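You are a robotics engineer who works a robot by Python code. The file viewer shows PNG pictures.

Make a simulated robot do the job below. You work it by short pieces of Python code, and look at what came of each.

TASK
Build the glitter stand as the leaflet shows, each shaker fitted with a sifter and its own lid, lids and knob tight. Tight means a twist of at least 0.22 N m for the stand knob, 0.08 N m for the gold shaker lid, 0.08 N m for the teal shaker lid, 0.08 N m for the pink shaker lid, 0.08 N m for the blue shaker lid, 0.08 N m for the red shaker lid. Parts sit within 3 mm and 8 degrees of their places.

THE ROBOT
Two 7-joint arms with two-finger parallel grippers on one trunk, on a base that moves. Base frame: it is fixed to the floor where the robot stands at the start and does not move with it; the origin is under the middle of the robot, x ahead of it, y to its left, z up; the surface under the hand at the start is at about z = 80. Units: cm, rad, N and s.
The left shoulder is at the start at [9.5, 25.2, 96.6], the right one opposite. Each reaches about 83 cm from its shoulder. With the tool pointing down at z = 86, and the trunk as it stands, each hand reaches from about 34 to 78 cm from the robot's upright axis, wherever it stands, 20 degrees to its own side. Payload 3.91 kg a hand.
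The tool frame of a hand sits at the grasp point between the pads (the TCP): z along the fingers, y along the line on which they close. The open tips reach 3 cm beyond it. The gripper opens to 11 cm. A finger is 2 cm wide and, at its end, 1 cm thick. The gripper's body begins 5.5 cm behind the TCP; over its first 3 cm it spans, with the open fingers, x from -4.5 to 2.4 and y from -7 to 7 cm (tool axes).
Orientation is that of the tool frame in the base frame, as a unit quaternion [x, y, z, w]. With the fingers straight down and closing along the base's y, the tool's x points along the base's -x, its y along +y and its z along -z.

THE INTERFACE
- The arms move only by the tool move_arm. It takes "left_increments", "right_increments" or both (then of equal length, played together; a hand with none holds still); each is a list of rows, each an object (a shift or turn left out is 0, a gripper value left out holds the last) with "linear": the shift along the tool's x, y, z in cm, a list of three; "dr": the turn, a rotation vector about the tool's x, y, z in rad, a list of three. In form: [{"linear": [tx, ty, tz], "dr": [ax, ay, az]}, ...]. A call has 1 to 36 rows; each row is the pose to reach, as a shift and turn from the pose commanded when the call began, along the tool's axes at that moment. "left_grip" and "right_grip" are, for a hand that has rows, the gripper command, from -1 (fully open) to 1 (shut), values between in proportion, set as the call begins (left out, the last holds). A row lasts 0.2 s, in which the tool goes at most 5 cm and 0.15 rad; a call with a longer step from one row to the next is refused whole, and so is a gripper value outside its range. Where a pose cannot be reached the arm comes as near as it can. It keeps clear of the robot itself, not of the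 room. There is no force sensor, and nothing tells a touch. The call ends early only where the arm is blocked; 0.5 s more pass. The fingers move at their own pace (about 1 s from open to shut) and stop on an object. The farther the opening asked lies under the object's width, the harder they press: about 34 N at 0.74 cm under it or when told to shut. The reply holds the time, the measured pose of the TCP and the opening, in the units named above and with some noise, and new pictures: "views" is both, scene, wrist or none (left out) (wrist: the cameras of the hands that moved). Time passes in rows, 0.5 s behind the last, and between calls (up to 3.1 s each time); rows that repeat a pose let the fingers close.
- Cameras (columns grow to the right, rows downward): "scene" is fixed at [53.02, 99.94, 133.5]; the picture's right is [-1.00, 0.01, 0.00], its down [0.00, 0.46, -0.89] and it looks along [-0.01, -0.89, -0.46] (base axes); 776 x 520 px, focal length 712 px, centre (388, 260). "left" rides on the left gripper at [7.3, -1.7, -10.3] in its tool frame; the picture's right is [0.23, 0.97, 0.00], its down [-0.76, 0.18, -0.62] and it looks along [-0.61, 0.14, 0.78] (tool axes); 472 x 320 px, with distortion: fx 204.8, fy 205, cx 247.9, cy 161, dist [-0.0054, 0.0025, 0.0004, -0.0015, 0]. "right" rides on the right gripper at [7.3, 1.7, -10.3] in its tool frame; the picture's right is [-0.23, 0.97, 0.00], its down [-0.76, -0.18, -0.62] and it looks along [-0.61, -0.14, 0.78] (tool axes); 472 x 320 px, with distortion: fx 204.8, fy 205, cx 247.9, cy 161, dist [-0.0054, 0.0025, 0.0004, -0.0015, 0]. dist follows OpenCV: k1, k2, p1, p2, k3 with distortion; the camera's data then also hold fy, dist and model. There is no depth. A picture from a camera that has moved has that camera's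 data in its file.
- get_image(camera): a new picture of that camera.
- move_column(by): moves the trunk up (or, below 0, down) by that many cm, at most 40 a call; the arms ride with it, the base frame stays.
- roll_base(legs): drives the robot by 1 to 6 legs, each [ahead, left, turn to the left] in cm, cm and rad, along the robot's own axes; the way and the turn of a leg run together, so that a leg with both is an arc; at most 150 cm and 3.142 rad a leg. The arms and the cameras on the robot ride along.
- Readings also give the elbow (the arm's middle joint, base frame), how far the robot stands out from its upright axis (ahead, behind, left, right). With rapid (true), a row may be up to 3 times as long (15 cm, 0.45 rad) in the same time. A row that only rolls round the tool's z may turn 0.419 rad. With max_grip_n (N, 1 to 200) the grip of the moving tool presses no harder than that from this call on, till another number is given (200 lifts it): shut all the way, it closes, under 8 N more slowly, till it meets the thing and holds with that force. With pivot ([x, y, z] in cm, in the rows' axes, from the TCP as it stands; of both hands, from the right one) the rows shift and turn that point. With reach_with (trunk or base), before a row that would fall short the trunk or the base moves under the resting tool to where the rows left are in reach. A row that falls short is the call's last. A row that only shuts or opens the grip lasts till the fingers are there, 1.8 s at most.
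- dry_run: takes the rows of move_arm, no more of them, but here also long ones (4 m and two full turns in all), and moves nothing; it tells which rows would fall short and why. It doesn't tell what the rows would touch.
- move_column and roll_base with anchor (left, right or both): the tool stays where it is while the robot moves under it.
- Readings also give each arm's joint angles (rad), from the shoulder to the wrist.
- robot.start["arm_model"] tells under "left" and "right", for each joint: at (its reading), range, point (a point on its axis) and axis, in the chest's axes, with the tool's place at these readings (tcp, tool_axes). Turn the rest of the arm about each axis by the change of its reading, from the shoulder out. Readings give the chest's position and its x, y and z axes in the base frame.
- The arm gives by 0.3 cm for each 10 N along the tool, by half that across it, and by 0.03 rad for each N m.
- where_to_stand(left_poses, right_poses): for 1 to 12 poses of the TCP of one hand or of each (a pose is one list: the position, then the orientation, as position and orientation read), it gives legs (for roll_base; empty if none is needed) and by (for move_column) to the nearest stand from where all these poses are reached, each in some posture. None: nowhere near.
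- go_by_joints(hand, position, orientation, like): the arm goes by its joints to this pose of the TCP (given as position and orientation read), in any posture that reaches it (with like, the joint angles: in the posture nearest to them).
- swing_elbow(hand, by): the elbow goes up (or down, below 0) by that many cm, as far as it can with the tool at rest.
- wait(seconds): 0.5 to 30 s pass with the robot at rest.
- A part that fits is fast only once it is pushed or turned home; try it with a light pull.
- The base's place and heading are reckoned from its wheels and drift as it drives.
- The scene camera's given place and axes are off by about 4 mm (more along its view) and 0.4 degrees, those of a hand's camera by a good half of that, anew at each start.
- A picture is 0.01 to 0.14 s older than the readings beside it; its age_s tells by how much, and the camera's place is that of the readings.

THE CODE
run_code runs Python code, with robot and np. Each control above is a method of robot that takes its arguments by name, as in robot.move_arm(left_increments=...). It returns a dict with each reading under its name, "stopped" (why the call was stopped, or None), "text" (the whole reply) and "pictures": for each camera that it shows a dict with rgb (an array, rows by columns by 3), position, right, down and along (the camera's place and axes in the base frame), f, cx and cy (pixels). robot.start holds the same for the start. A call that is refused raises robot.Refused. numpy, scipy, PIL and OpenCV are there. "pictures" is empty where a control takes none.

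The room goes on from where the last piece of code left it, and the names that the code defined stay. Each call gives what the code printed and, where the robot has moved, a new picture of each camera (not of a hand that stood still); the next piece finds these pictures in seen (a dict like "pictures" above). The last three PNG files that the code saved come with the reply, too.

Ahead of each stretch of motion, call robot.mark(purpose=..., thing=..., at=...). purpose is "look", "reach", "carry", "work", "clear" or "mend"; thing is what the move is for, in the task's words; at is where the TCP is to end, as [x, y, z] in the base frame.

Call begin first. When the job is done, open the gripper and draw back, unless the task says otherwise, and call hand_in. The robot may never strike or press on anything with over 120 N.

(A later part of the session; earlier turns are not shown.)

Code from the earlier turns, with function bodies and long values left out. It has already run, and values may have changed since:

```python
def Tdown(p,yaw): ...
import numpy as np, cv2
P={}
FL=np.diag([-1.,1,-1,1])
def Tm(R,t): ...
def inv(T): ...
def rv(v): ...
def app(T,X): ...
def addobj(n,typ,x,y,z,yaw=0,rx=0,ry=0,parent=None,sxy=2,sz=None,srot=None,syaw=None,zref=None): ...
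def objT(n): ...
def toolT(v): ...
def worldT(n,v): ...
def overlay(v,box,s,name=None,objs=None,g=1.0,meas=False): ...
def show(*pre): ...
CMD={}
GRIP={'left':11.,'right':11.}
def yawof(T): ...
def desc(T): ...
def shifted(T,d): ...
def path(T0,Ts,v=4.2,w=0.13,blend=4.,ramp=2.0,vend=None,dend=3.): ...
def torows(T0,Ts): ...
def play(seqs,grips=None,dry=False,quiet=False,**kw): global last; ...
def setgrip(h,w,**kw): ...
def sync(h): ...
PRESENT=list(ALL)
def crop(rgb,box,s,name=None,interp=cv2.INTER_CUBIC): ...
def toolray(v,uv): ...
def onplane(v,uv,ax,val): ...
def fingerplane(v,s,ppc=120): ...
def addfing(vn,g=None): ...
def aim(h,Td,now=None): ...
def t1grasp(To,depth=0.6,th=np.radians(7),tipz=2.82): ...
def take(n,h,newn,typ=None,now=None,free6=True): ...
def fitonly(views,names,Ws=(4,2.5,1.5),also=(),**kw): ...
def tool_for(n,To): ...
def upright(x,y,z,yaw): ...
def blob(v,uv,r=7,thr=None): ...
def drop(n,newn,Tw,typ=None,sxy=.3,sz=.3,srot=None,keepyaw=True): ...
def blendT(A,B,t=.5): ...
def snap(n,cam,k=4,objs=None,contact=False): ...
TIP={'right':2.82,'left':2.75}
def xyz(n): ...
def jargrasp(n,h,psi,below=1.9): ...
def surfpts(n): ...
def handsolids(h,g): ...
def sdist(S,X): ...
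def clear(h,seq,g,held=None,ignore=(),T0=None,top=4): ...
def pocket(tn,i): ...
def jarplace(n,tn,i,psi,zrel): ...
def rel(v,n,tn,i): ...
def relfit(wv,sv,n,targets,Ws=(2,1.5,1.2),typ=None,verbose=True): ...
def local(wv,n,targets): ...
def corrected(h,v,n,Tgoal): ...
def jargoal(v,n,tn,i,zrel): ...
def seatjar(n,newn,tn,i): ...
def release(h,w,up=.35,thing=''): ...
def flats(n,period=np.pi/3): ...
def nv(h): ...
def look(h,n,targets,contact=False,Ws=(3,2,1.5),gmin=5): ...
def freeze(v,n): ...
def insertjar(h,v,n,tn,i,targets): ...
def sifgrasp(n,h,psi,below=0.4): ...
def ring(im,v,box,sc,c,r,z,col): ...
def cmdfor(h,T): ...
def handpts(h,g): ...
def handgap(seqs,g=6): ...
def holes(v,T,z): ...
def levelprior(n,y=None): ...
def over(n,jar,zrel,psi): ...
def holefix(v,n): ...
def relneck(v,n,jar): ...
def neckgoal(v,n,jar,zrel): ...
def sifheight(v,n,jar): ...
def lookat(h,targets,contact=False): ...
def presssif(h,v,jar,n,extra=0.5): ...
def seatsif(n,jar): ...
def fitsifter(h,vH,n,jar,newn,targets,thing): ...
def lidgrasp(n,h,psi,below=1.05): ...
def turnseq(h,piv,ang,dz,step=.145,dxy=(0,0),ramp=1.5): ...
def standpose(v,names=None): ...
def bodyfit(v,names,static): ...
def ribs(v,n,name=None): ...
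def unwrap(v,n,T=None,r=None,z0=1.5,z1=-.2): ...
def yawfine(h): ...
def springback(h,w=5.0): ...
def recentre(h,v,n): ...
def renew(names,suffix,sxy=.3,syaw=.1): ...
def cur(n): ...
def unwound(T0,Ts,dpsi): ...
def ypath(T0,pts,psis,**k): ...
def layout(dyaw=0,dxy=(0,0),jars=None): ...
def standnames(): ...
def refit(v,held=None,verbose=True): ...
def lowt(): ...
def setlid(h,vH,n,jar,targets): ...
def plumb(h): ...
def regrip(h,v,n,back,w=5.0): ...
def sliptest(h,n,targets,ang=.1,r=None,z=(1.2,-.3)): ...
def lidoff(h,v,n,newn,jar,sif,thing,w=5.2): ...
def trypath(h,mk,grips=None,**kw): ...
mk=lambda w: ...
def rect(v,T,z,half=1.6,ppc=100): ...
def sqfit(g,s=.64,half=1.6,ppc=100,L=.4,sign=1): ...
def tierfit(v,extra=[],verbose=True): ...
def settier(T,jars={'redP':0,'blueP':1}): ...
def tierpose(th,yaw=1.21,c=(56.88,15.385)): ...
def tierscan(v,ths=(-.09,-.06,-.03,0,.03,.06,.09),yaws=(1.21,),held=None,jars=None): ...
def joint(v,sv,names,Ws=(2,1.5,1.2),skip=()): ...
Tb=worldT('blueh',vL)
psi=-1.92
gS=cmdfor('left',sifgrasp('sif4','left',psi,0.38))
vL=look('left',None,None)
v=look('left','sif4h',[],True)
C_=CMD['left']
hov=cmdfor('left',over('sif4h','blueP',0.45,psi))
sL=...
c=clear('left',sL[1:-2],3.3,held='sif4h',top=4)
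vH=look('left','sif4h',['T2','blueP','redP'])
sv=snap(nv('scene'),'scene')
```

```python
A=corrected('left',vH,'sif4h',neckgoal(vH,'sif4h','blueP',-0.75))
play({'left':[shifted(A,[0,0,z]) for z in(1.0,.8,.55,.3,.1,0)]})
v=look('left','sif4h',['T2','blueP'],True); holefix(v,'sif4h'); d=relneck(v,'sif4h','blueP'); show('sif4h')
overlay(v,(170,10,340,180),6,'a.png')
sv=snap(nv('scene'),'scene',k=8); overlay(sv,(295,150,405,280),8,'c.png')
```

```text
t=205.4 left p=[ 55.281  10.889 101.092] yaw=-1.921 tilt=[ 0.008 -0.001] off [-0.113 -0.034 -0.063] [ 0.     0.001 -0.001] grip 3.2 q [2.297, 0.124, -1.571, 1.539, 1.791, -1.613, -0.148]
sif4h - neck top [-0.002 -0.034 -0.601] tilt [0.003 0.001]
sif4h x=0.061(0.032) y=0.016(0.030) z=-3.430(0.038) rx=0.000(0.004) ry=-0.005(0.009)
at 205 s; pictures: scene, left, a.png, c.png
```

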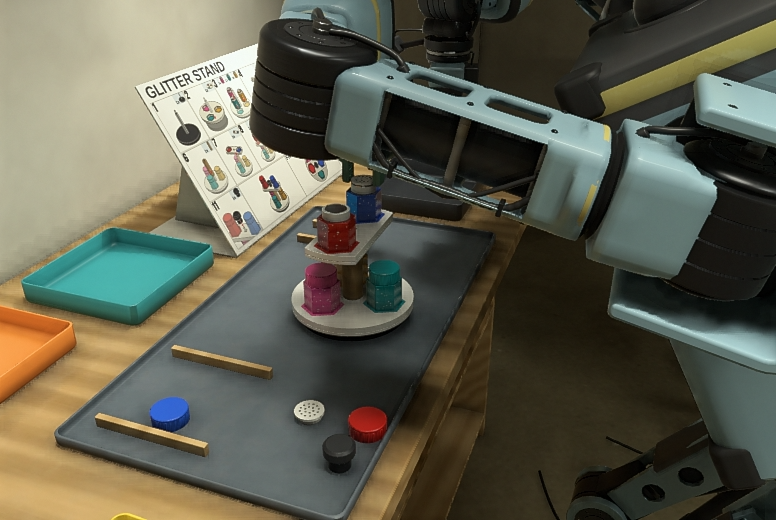

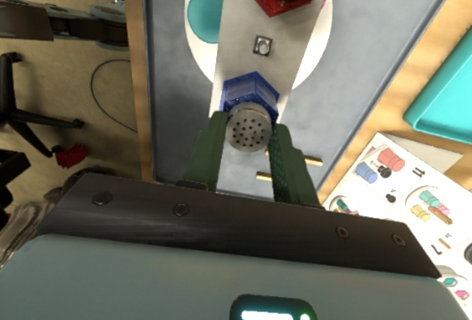

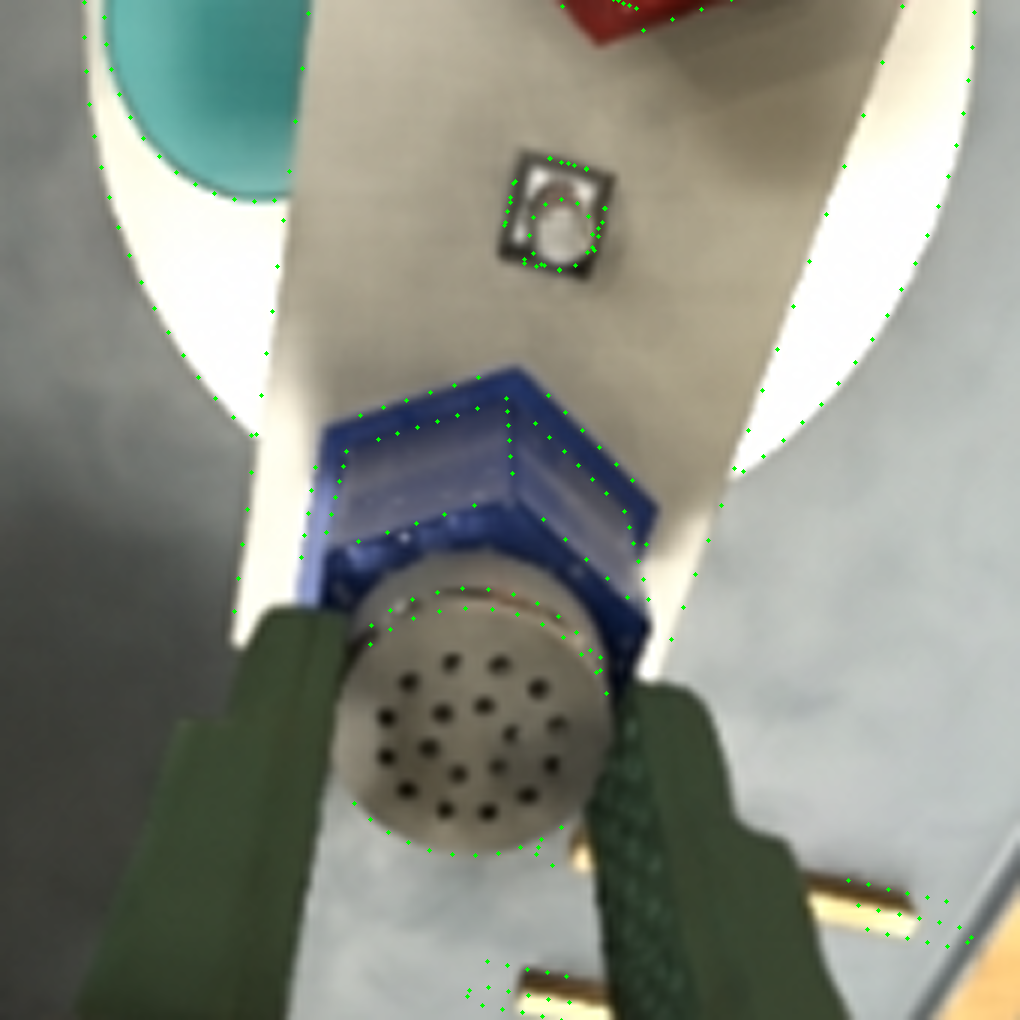

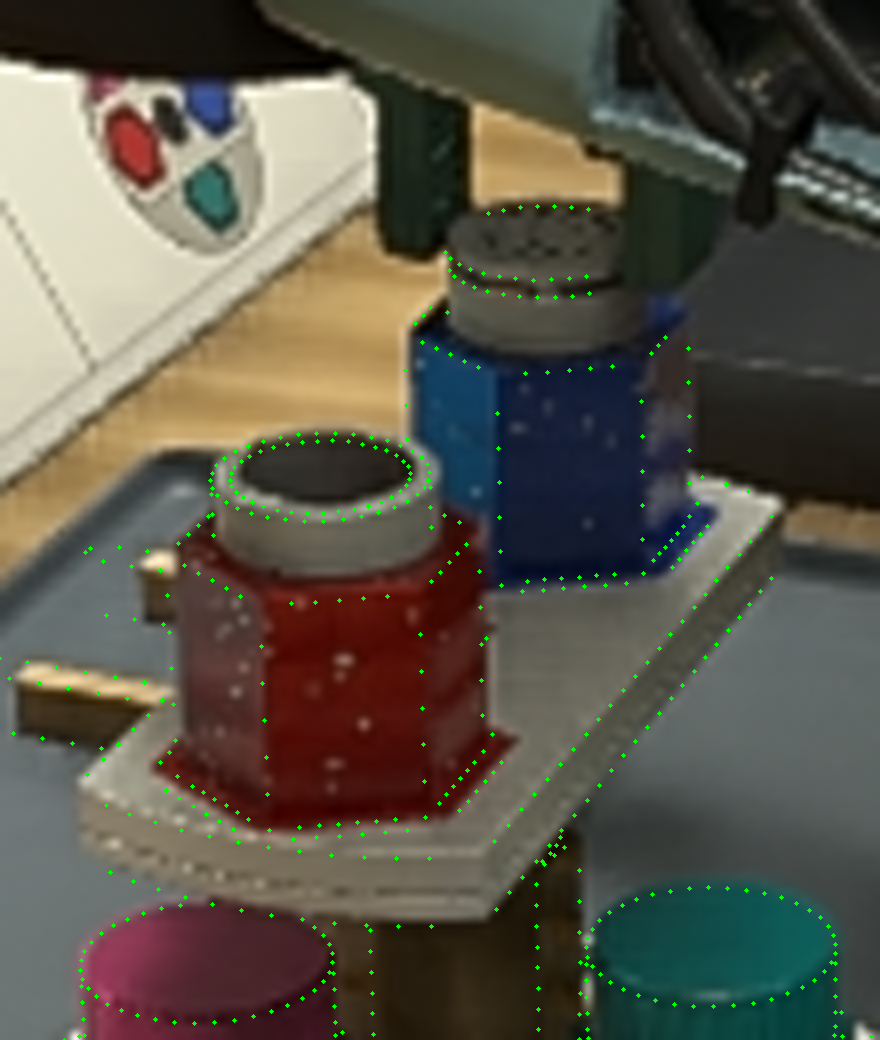

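```python
def sifopen(v,d,n,jar,newn,thing):
    h='left'; drop(n,newn,worldT(n,v)); seatsif(newn,jar)
    C_=CMD[h]; robot.mark(purpose='work',thing=thing+' (press home)',at=C_[:3,3].round(1).tolist())
    up=xyz(jar)[2]+P['j.h']+.3+TIP[h]+.65-toolT(v)[2,3]+(d[2]+.75)
    play({h:[shifted(C_,[0,0,z]) for z in(.1,.15,up*.6,up)]},{h:4.4})
    v=lookat(h,['T2',jar]); hh=sifheight(v,newn,jar); return v,hh
v,hh=sifopen(v,d,'sif4h','blueP','sifB','sifter for the blue shaker')
overlay(v,(170,10,340,180),6,'a.png')
sv=snap(nv('scene'),'scene',k=8); crop(sv['p']['rgb'],(295,150,405,280),8,'c.png')
```

```text
t=206.8 left p=[ 55.307  11.01  102.251] yaw=-1.921 tilt=[0.007 0.001] off [-0.087  0.087  0.005] [-0.001  0.003 -0.001] grip 4.42 q [2.307, 0.124, -1.557, 1.531, 1.803, -1.628, -0.152]
top over neck 0.334  sideways -0.001  radii [1.052 0.509] 18 0.007
at 207 s; pictures: scene, left, a.png, c.png
```

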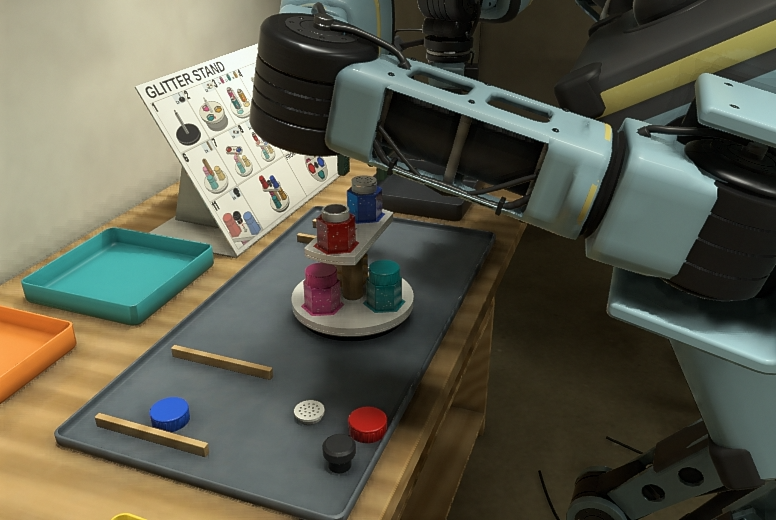

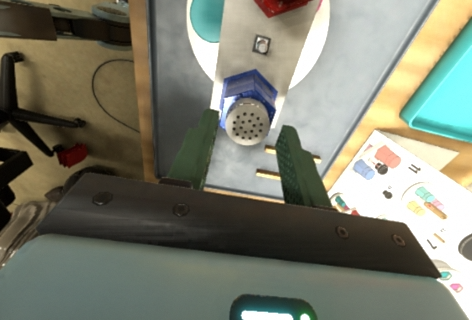

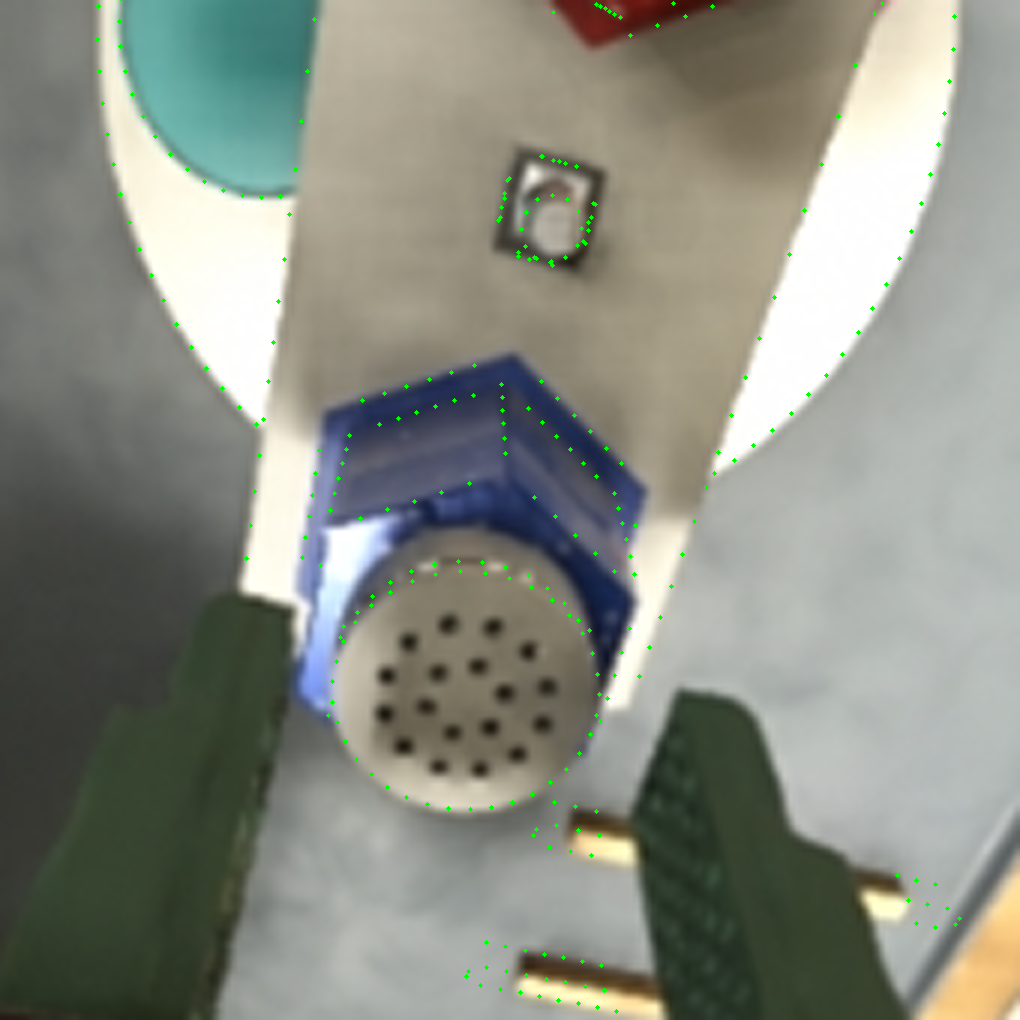

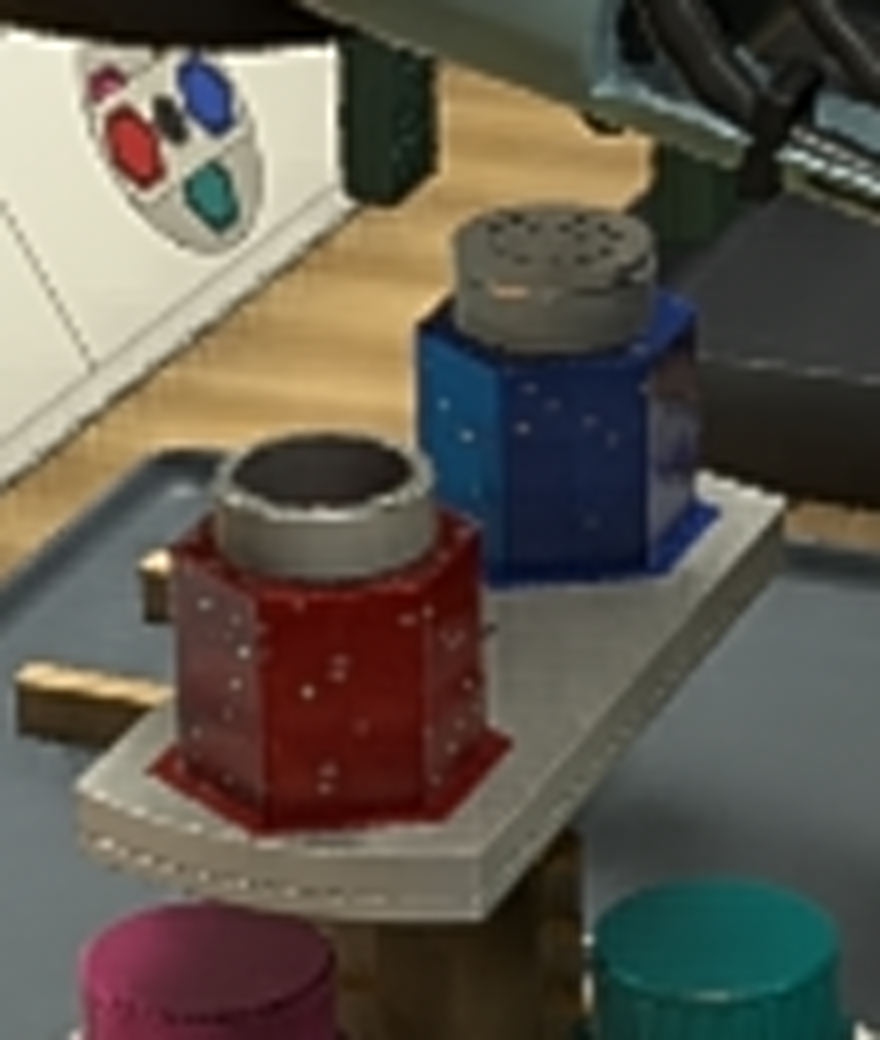

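```python
def tipT(jar,th):
    c=np.array([56.9,15.37,92.3]); u=xyz(jar)-c; u[2]=0; u/=np.linalg.norm(u); piv=c+1.3*u; R=rv(np.cross([0,0,1],u)*th); return Tm(R,piv-R@piv)
def pressup(v,jar,th=.055,extra=.45):
    h='left'; T=toolT(v); G=Tdown(xyz(jar)+[0,0,P['j.h']+.3+TIP[h]+.05],yawof(T)); A=G@inv(T)@CMD[h]
    play({h:[CMD[h]]},{h:1.0},quiet=True)
    assert GRIP[h]<1.4
    play({h:[shifted(A,[0,0,.1]),tipT(jar,th*.6)@A,tipT(jar,th)@shifted(A,[0,0,-extra*.45]),tipT(jar,th)@shifted(A,[0,0,-extra]),tipT(jar,th)@shifted(A,[0,0,-extra])]})
    return A
Ap=pressup(v,'blueP')
v=look('left',None,None,True); T=tierscan(v,ths=(-.03,-.06,-.09,-.12),yaws=(1.2,))
sv=snap(nv('scene'),'scene',k=8); crop(sv['p']['rgb'],(295,150,405,280),8,'c.png')
overlay(v,(170,10,340,180),6,'a.png')
```

```text
t=209.0 left p=[ 54.873  10.276 101.275] yaw=-1.922 tilt=[ 0.051 -0.025] off [-0.27  -0.089  0.395] [-0.001 -0.002 -0.002] grip 1.0 q [2.32, 0.077, -1.597, 1.499, 1.801, -1.635, -0.147]
start (-0.06, 1.2) score 51 T2 [56.869 15.362 93.517] yaw 1.201 dip to red -0.078 side -0.007
at 209 s; pictures: scene, left, c.png, a.png
```

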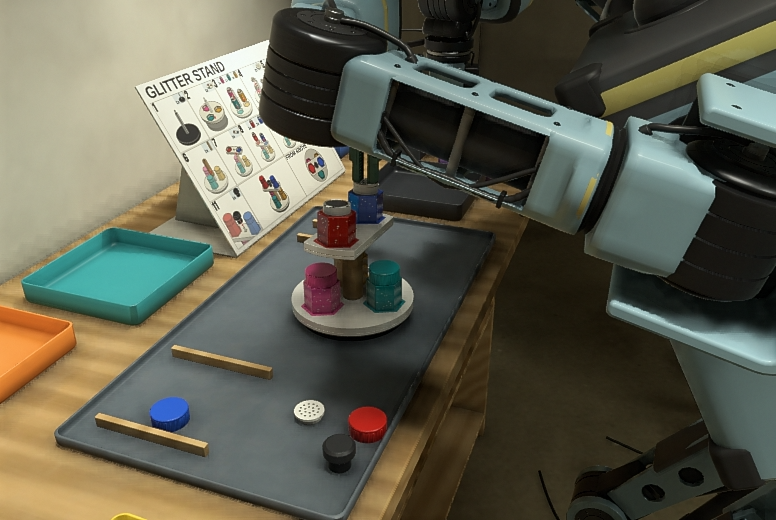

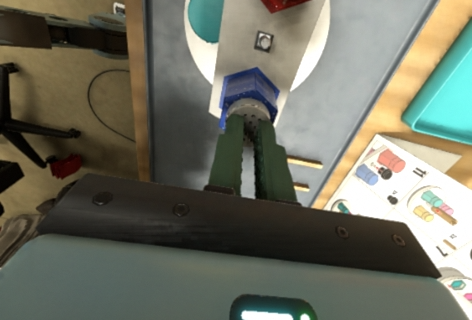

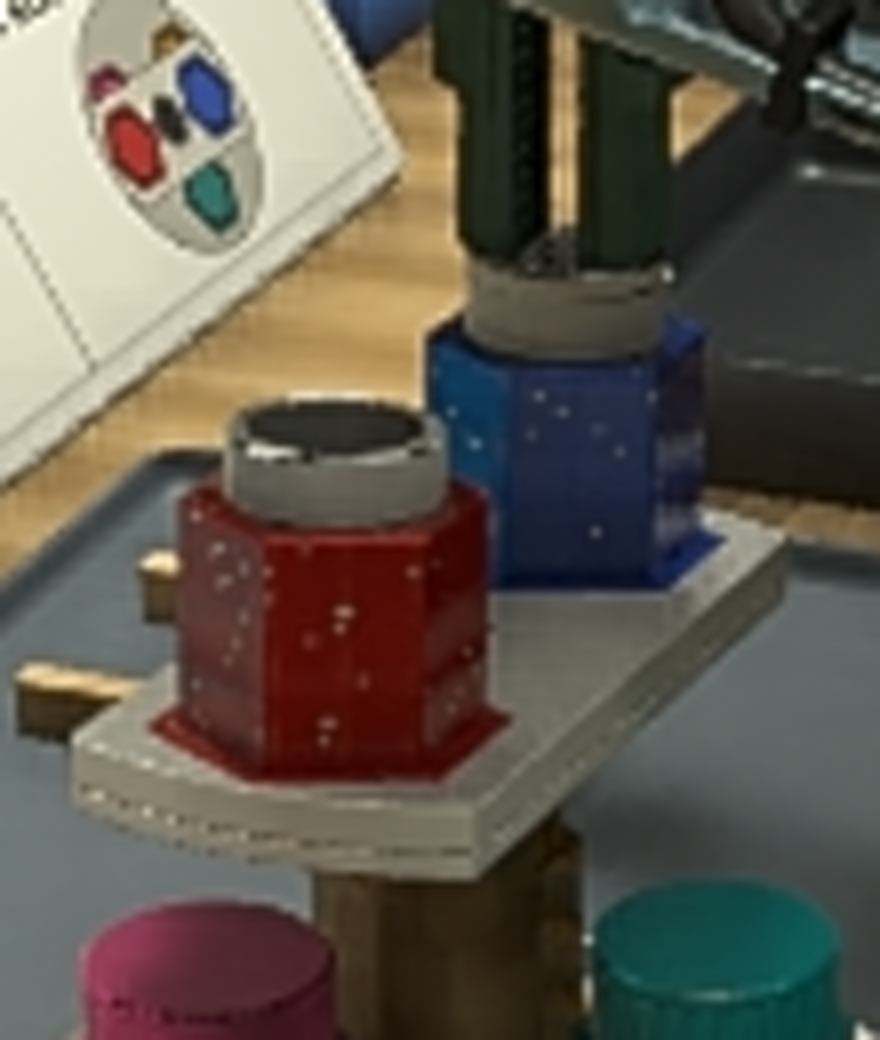

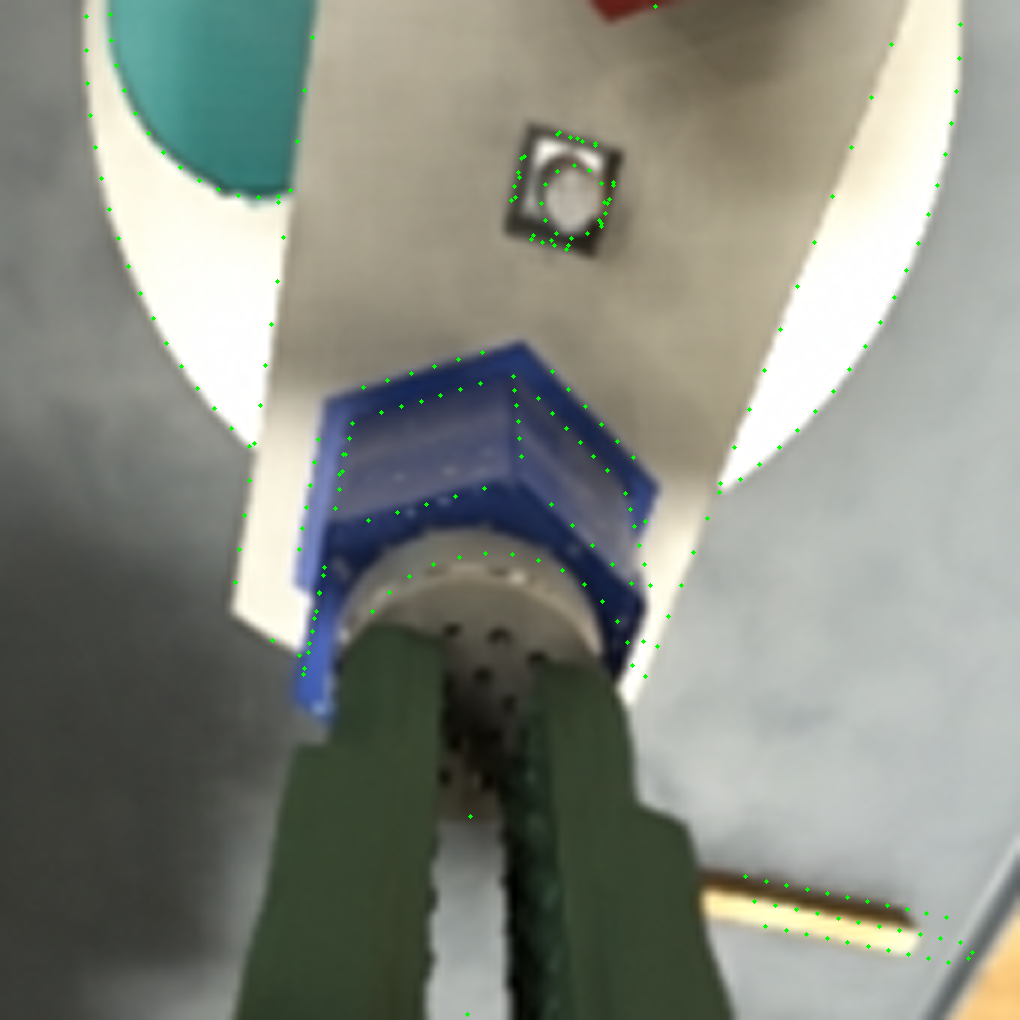

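```python
fitonly([v['n']],['blueP'],Ws=(2,1.5,1.2),gmin=5) if False else None
v['objs']=[m for m in v['objs'] if m!='sifB']; v['blocks']=[]
fitonly([v['n']],['blueP','T2'],Ws=(2,1.5,1.2),gmin=5); show('blueP','T2')
print('TCP in the jar frame',(app(inv(objT('blueP')),toolT(v)[:3,3])-[0,0,P['j.h']]).round(3))
overlay(v,(190,50,310,150),8,'a.png',meas=True)
crop(sv['p']['rgb'],(345,170,390,205),20,'c.png')
```

```text
blueP x=55.120(0.034) y=10.964(0.045) z=92.438(0.056) rx=0.073(0.009) ry=-0.030(0.008) yaw=1.748(0.016)
T2 x=56.871(0.019) y=15.351(0.019) z=93.511(0.048) rx=0.082(0.013) ry=-0.021(0.014) yaw=1.202(0.004)
TCP in the jar frame [-0.03  -0.052  3.213]
at 209 s; pictures: a.png, c.png
```

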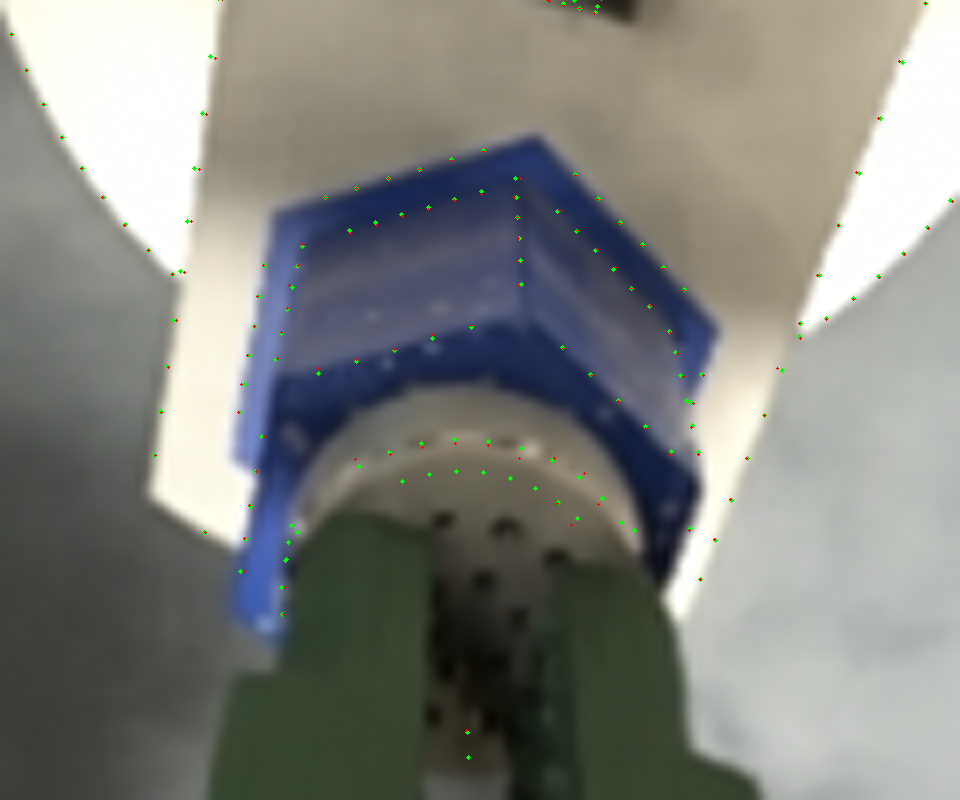

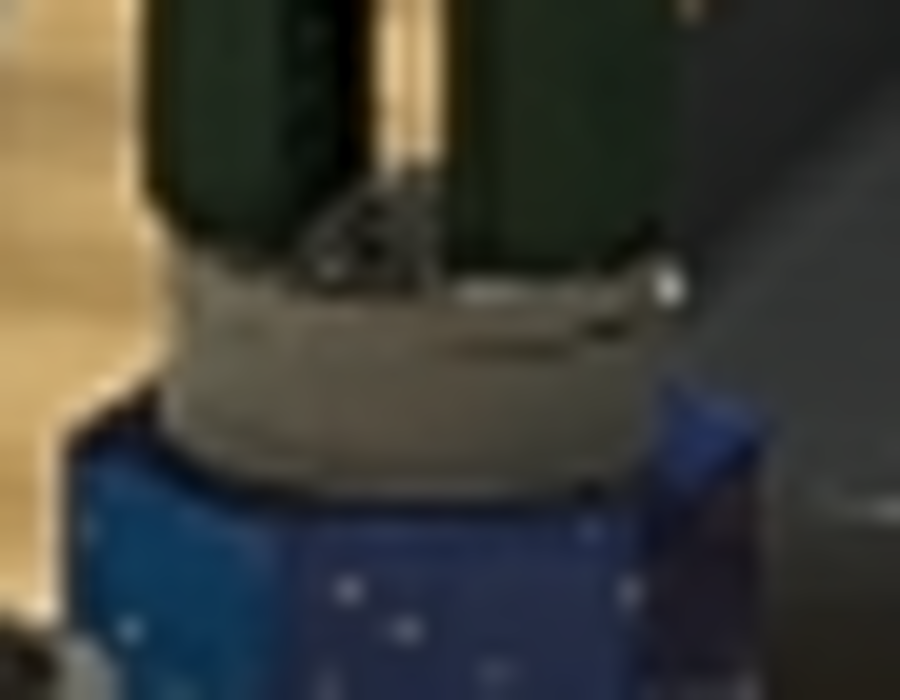

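```python
settier(upright(56.89,15.365,93.47,1.2))
robot.mark(purpose='clear',thing='sifter for the blue shaker',at=(Ap[:3,3]+[0,0,1.6]).round(1).tolist())
play({'left':[tipT('blueP',.035)@shifted(Ap,[0,0,.1]),shifted(Ap,[0,0,.8]),shifted(Ap,[0,0,1.6])]})
v=look('left',None,None); T=tierscan(v,ths=(0,-.03,-.06),yaws=(1.2,)); seatsif('sifB','blueP')
sv=snap(nv('scene'),'scene',k=8); overlay(sv,(295,150,405,280),8,'c.png')
gS=cmdfor('left',sifgrasp('sif5','left',psi,0.38)); C_=CMD['left']
sL=path(C_,[Tdown([60.3,24.5,103],psi),shifted(gS,[0,0,4.5]),gS],blend=[4,2.5],v=3.8,vend=1.0,dend=2.5)
c=clear('left',sL,5.6,top=4); print(len(sL),c)
assert c[0][0]>.5 and abs(T[2,0])<.04
robot.mark(purpose='reach',thing='sifter for the red shaker',at=gS[:3,3].round(1).tolist())
play({'left':sL},{'left':5.6})
vL=look('left',None,None); fitonly([vL['n']],['sif5'],Ws=(2.5,1.5,1.2),gmin=5); show('sif5'); print(desc(inv(toolT(vL)@FL)@objT('sif5')),'tips below top %.3f'%(xyz('sif5')[2]+P['s.h']-toolT(vL)[2,3]+TIP['left']))
overlay(vL,(50,0,350,200),4,'a.png')
```

```text
t=210.0 left p=[ 55.233  10.692 103.232] yaw=-1.924 tilt=[ 0.002 -0.004] off [-0.075 -0.121  0.095] [ 0.001 -0.    -0.004] grip 1.0 q [2.332, 0.119, -1.553, 1.524, 1.82, -1.634, -0.154]
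start (0, 1.2) score 51 T2 [56.909 15.389 93.443] yaw 1.200 dip to red -0.005 side -0.006
15 [(1.01, 'sif5', 'tip', 13), (1.14, 'redL', 'tip', 12), (1.88, 'sifB', 'tip', 0), (2.04, 'redP', 'tip', 4)]
t=213.5 left p=[60.916 37.764 84.202] yaw=-1.924 tilt=[ 0.005 -0.001] off [-0.198  0.065 -0.07 ] [ 0.005 -0.001 -0.004] grip 5.55 q [2.033, 0.942, -1.763, 2.11, 1.426, -1.393, -0.384]
sif5 x=61.032(0.018) y=37.691(0.018)
p=[ 0.062  0.109 -3.464] yaw=-1.218 tilt=[-0.     0.005] tips below top 0.371
at 213 s; pictures: scene, left, c.png, a.png
```

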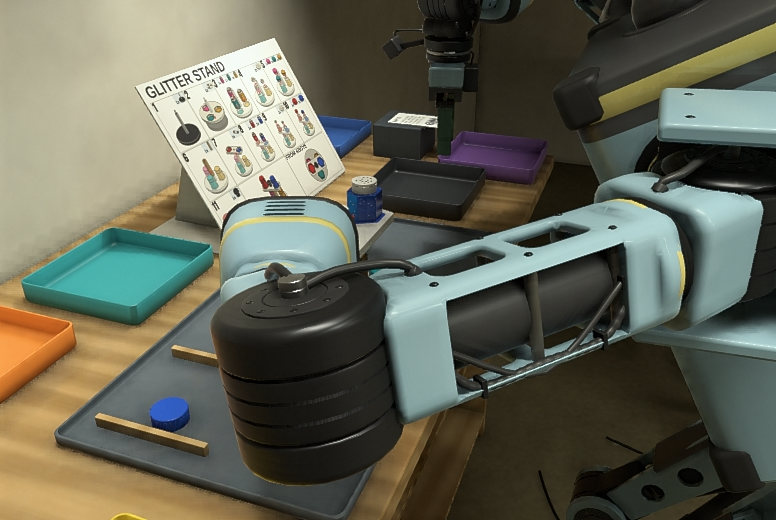

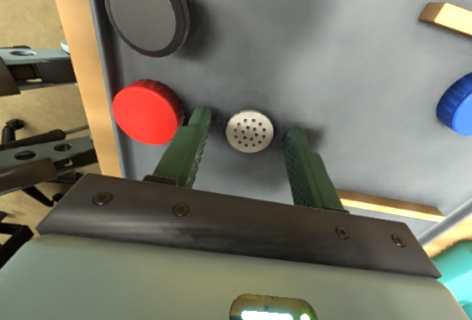

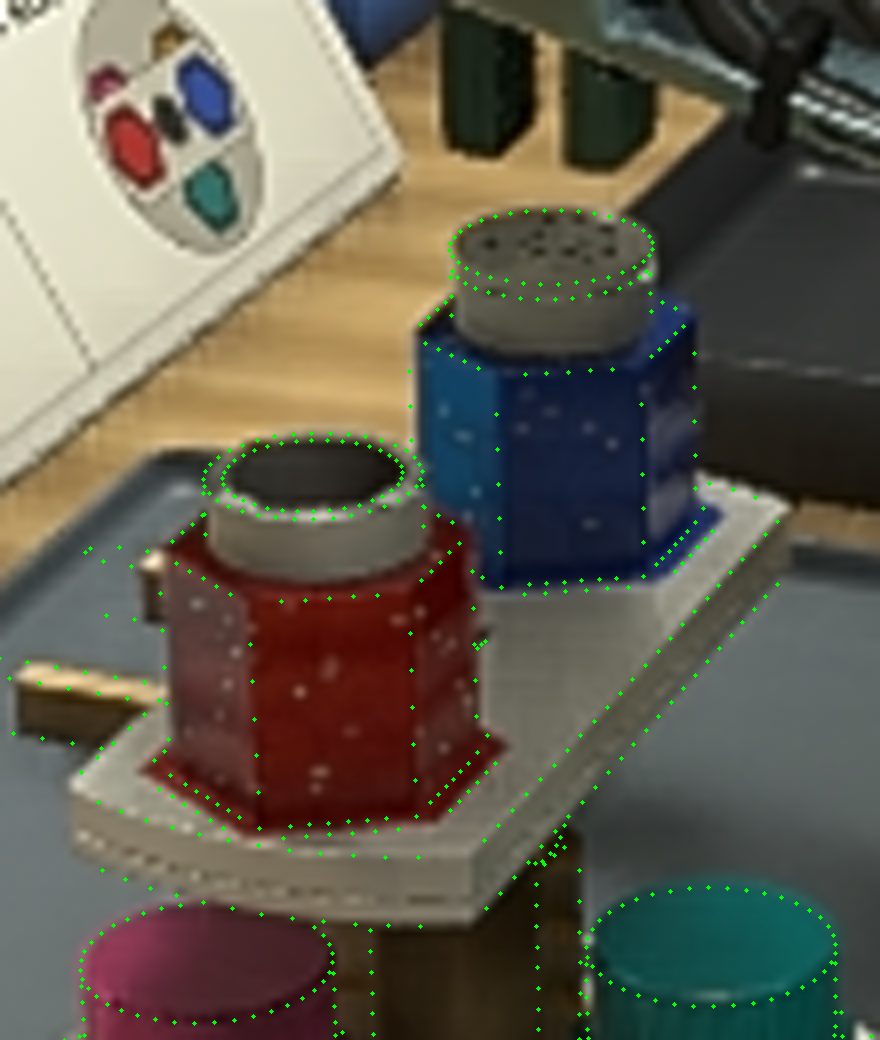

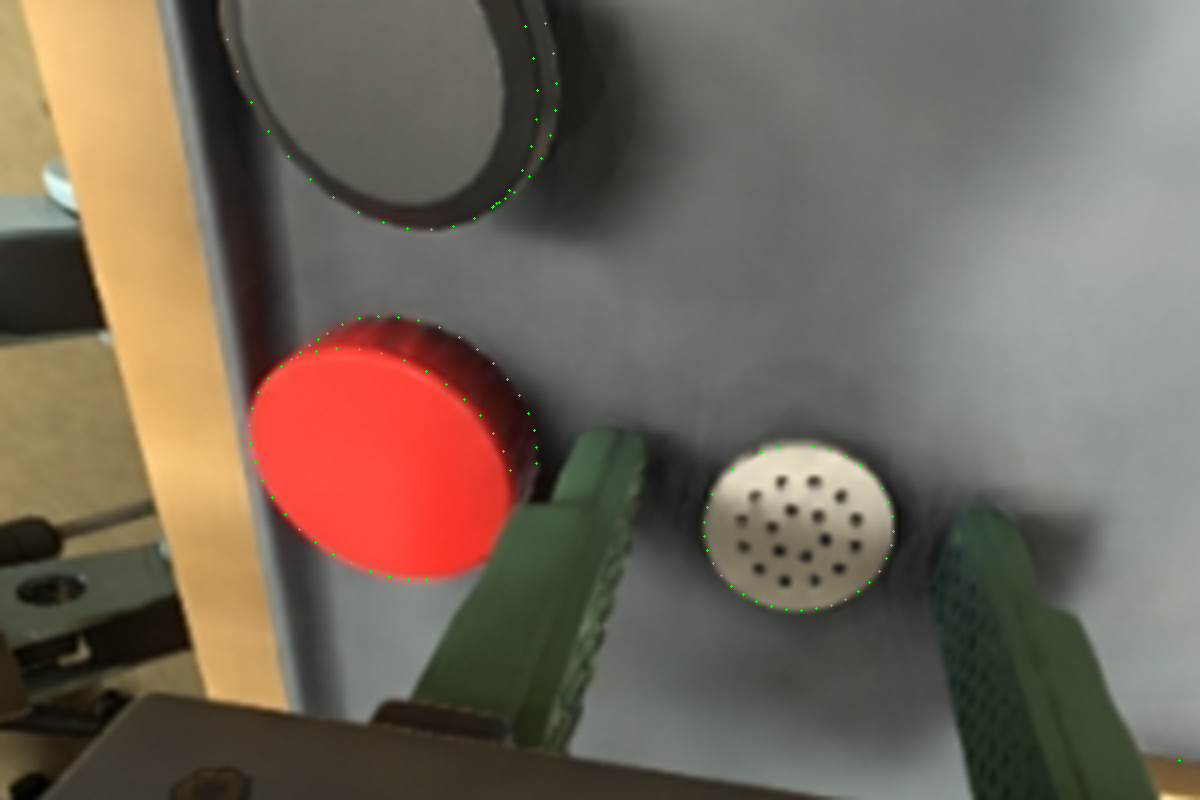

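```python
play({'left':[CMD['left']]},{'left':2.85})
take('sif5','left','sif5h',now=toolT(vL)); levelprior('sif5h',0.02)
v=look('left','sif5h',[],True); holefix(v,'sif5h'); show('sif5h'); overlay(v,(190,70,310,180),7,'b.png')
assert 3.1<GRIP['left']<3.5
C_=CMD['left']; hov=cmdfor('left',over('sif5h','redP',0.45,psi))
sL=path(C_,[shifted(C_,[0,0,4]),Tdown([59.8,27,102.8],psi),shifted(hov,[.2,1.2,1.3]),hov],blend=[3,4,1.2],v=3.2,ramp=2.5,vend=.8,dend=1.5)
c=clear('left',sL[1:-2],3.3,held='sif5h',top=4); print(len(sL),c)
assert c[0][0]>.6
robot.mark(purpose='carry',thing='sifter for the red shaker',at=(hov[:3,3]-[0,0,1.2]).round(1).tolist())
play({'left':sL})
vH=look('left','sif5h',['T2','blueP','redP']); fitonly([vH['n']],['sif5h','redP'],Ws=(2,1.5,1.2),gmin=5); local(vH['n'],'sif5h',['redP']); holefix(vH,'sif5h'); show('sif5h','redP'); relneck(vH,'sif5h','redP')
overlay(vH,(170,30,340,200),6,'a.png',meas=True)
sv=snap(nv('scene'),'scene'); overlay(sv,(295,150,405,280),8,'c.png')
```

```text
t=214.2 left p=[60.916 37.755 84.221] yaw=-1.924 tilt=[ 0.005 -0.001] off [-0.198  0.056 -0.051] [ 0.005 -0.001 -0.004] grip 3.24 q [2.033, 0.942, -1.763, 2.11, 1.426, -1.393, -0.384]
sif5h x=0.012(0.029) y=0.014(0.028) z=-3.460(0.038) rx=0.000(0.004) ry=-0.001(0.009)
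14 [(0.89, 'redP', 'held', 10), (2.29, 'redL', 'tip', 0), (4.01, 'T2', 'held', 6), (4.19, 'knob', 'fing', 0)]
t=217.4 left p=[ 58.522  20.058 102.293] yaw=-1.923 tilt=[ 0.004 -0.002] off [-0.218  0.17   0.001] [ 0.002 -0.001 -0.003] grip 3.24 q [2.316, 0.401, -1.567, 1.759, 1.806, -1.63, -0.204]
sif5h x=0.012(0.031) y=0.018(0.028) z=-3.451(0.039) rx=0.000(0.004) ry=-0.006(0.010)
redP x=58.637(0.035) y=19.879(0.048) z=92.761(0.057) rx=0.005(0.009) ry=0.003(0.008) yaw=1.730(0.016)
sif5h - neck top [-0.077  0.048  0.495] tilt [-0.002  0.   ]
at 217 s; pictures: scene, left, b.png, a.png, c.png
```

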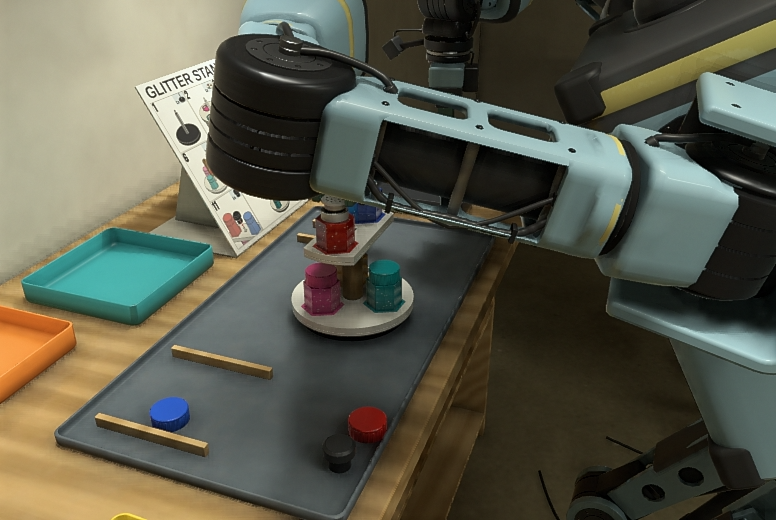

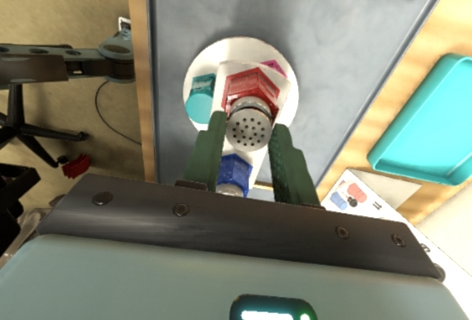

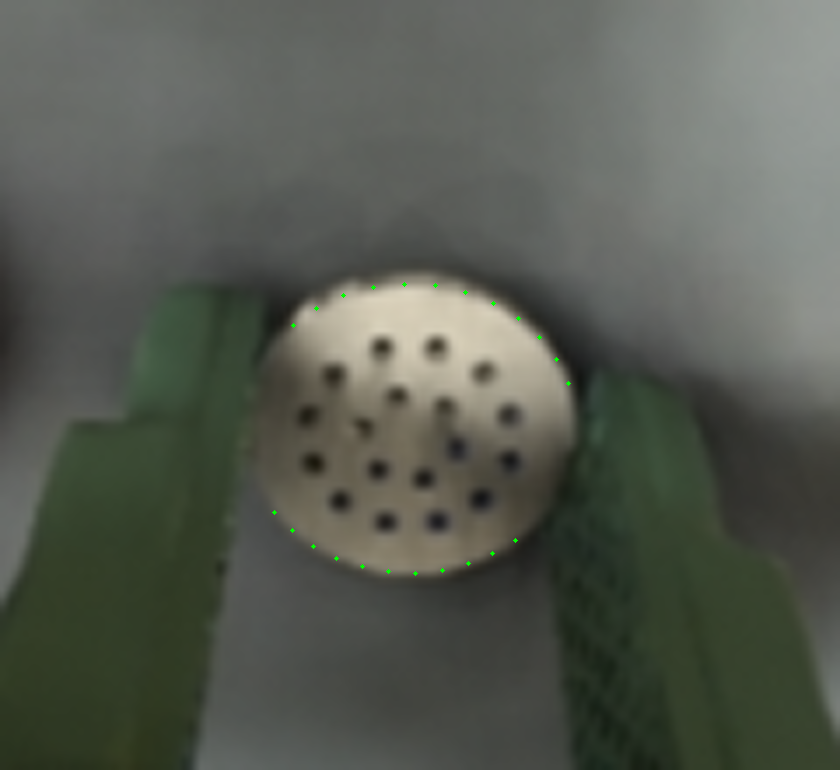

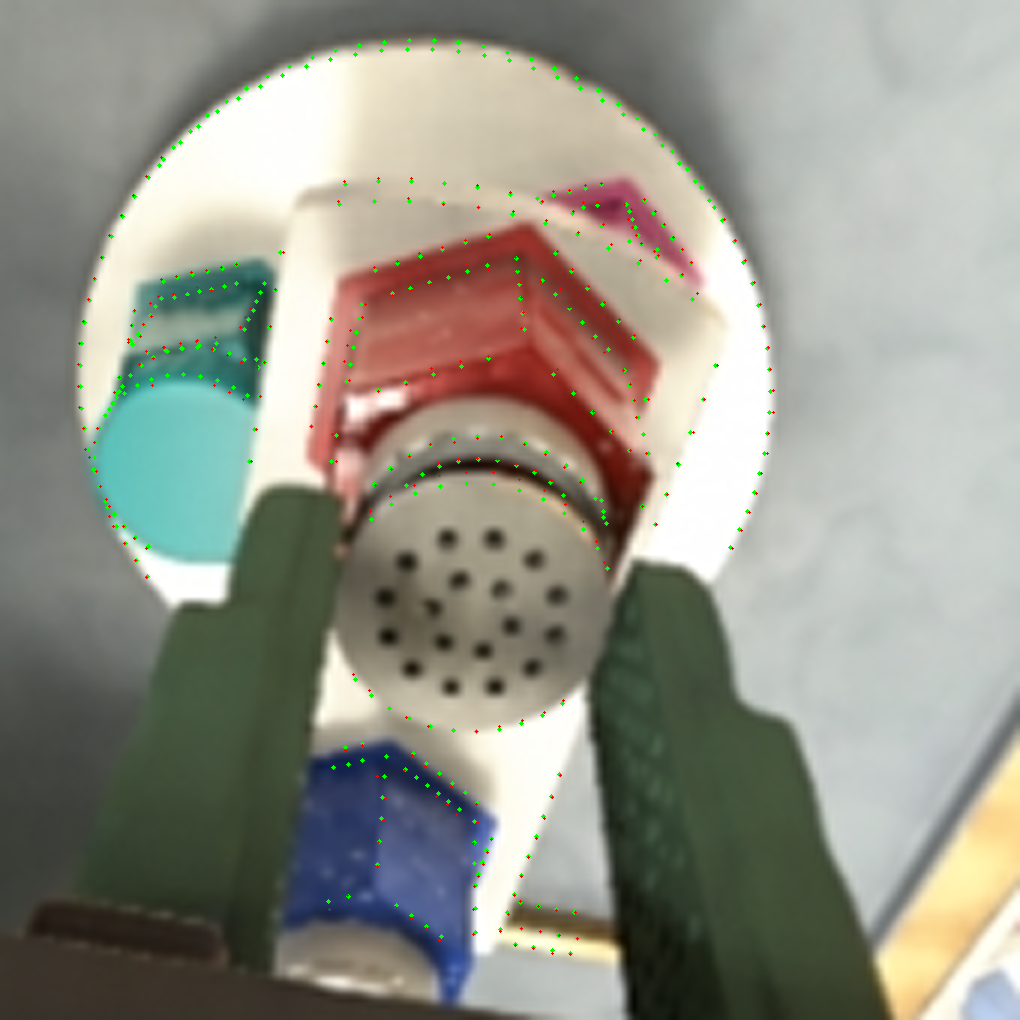

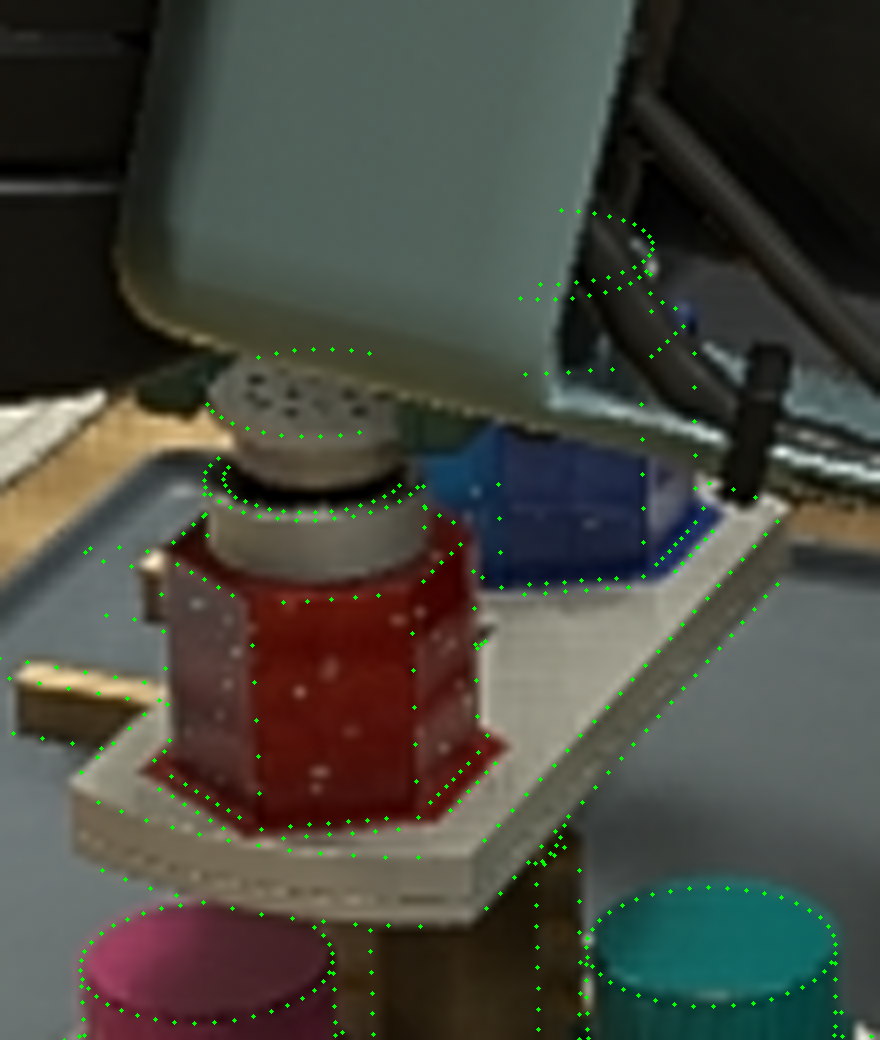

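```python
A=corrected('left',vH,'sif5h',neckgoal(vH,'sif5h','redP',-0.72))
play({'left':[shifted(A,[0,0,z]) for z in(1.0,.8,.55,.3,.1,0)]})
v=look('left','sif5h',['T2','redP'],True); holefix(v,'sif5h'); d=relneck(v,'sif5h','redP'); show('sif5h')
sv=snap(nv('scene'),'scene',k=8); crop(sv['p']['rgb'],(305,185,385,255),10,'b.png')
if d[2]<-.35 and GRIP['left']>3.1:
    v,hh=sifopen(v,d,'sif5h','redP','sifR','sifter for the red shaker')
overlay(v,(170,30,340,200),6,'a.png')
sv=snap(nv('scene'),'scene',k=8); crop(sv['p']['rgb'],(305,185,385,255),10,'c.png')
```

```text
t=218.9 left p=[ 58.627  19.978 101.24 ] yaw=-1.923 tilt=[ 0.004 -0.004] off [-0.19   0.145  0.164] [ 0.    -0.003 -0.003] grip 3.24 q [2.299, 0.403, -1.576, 1.765, 1.785, -1.616, -0.202]
sif5h - neck top [ 0.043 -0.004 -0.619] tilt [-0.    -0.002]
sif5h x=0.011(0.032) y=0.020(0.029) z=-3.454(0.038) rx=-0.000(0.004) ry=-0.004(0.009)
t=220.0 left p=[ 58.781  19.841 102.132] yaw=-1.921 tilt=[ 0.005 -0.002] off [-0.036  0.007 -0.011] [ 0.002 -0.001 -0.001] grip 4.45 q [2.309, 0.4, -1.564, 1.754, 1.799, -1.634, -0.206]
top over neck 0.285  sideways 0.024  radii [1.053 0.496] 18 0.004
at 220 s; pictures: scene, left, b.png, a.png, c.png
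```

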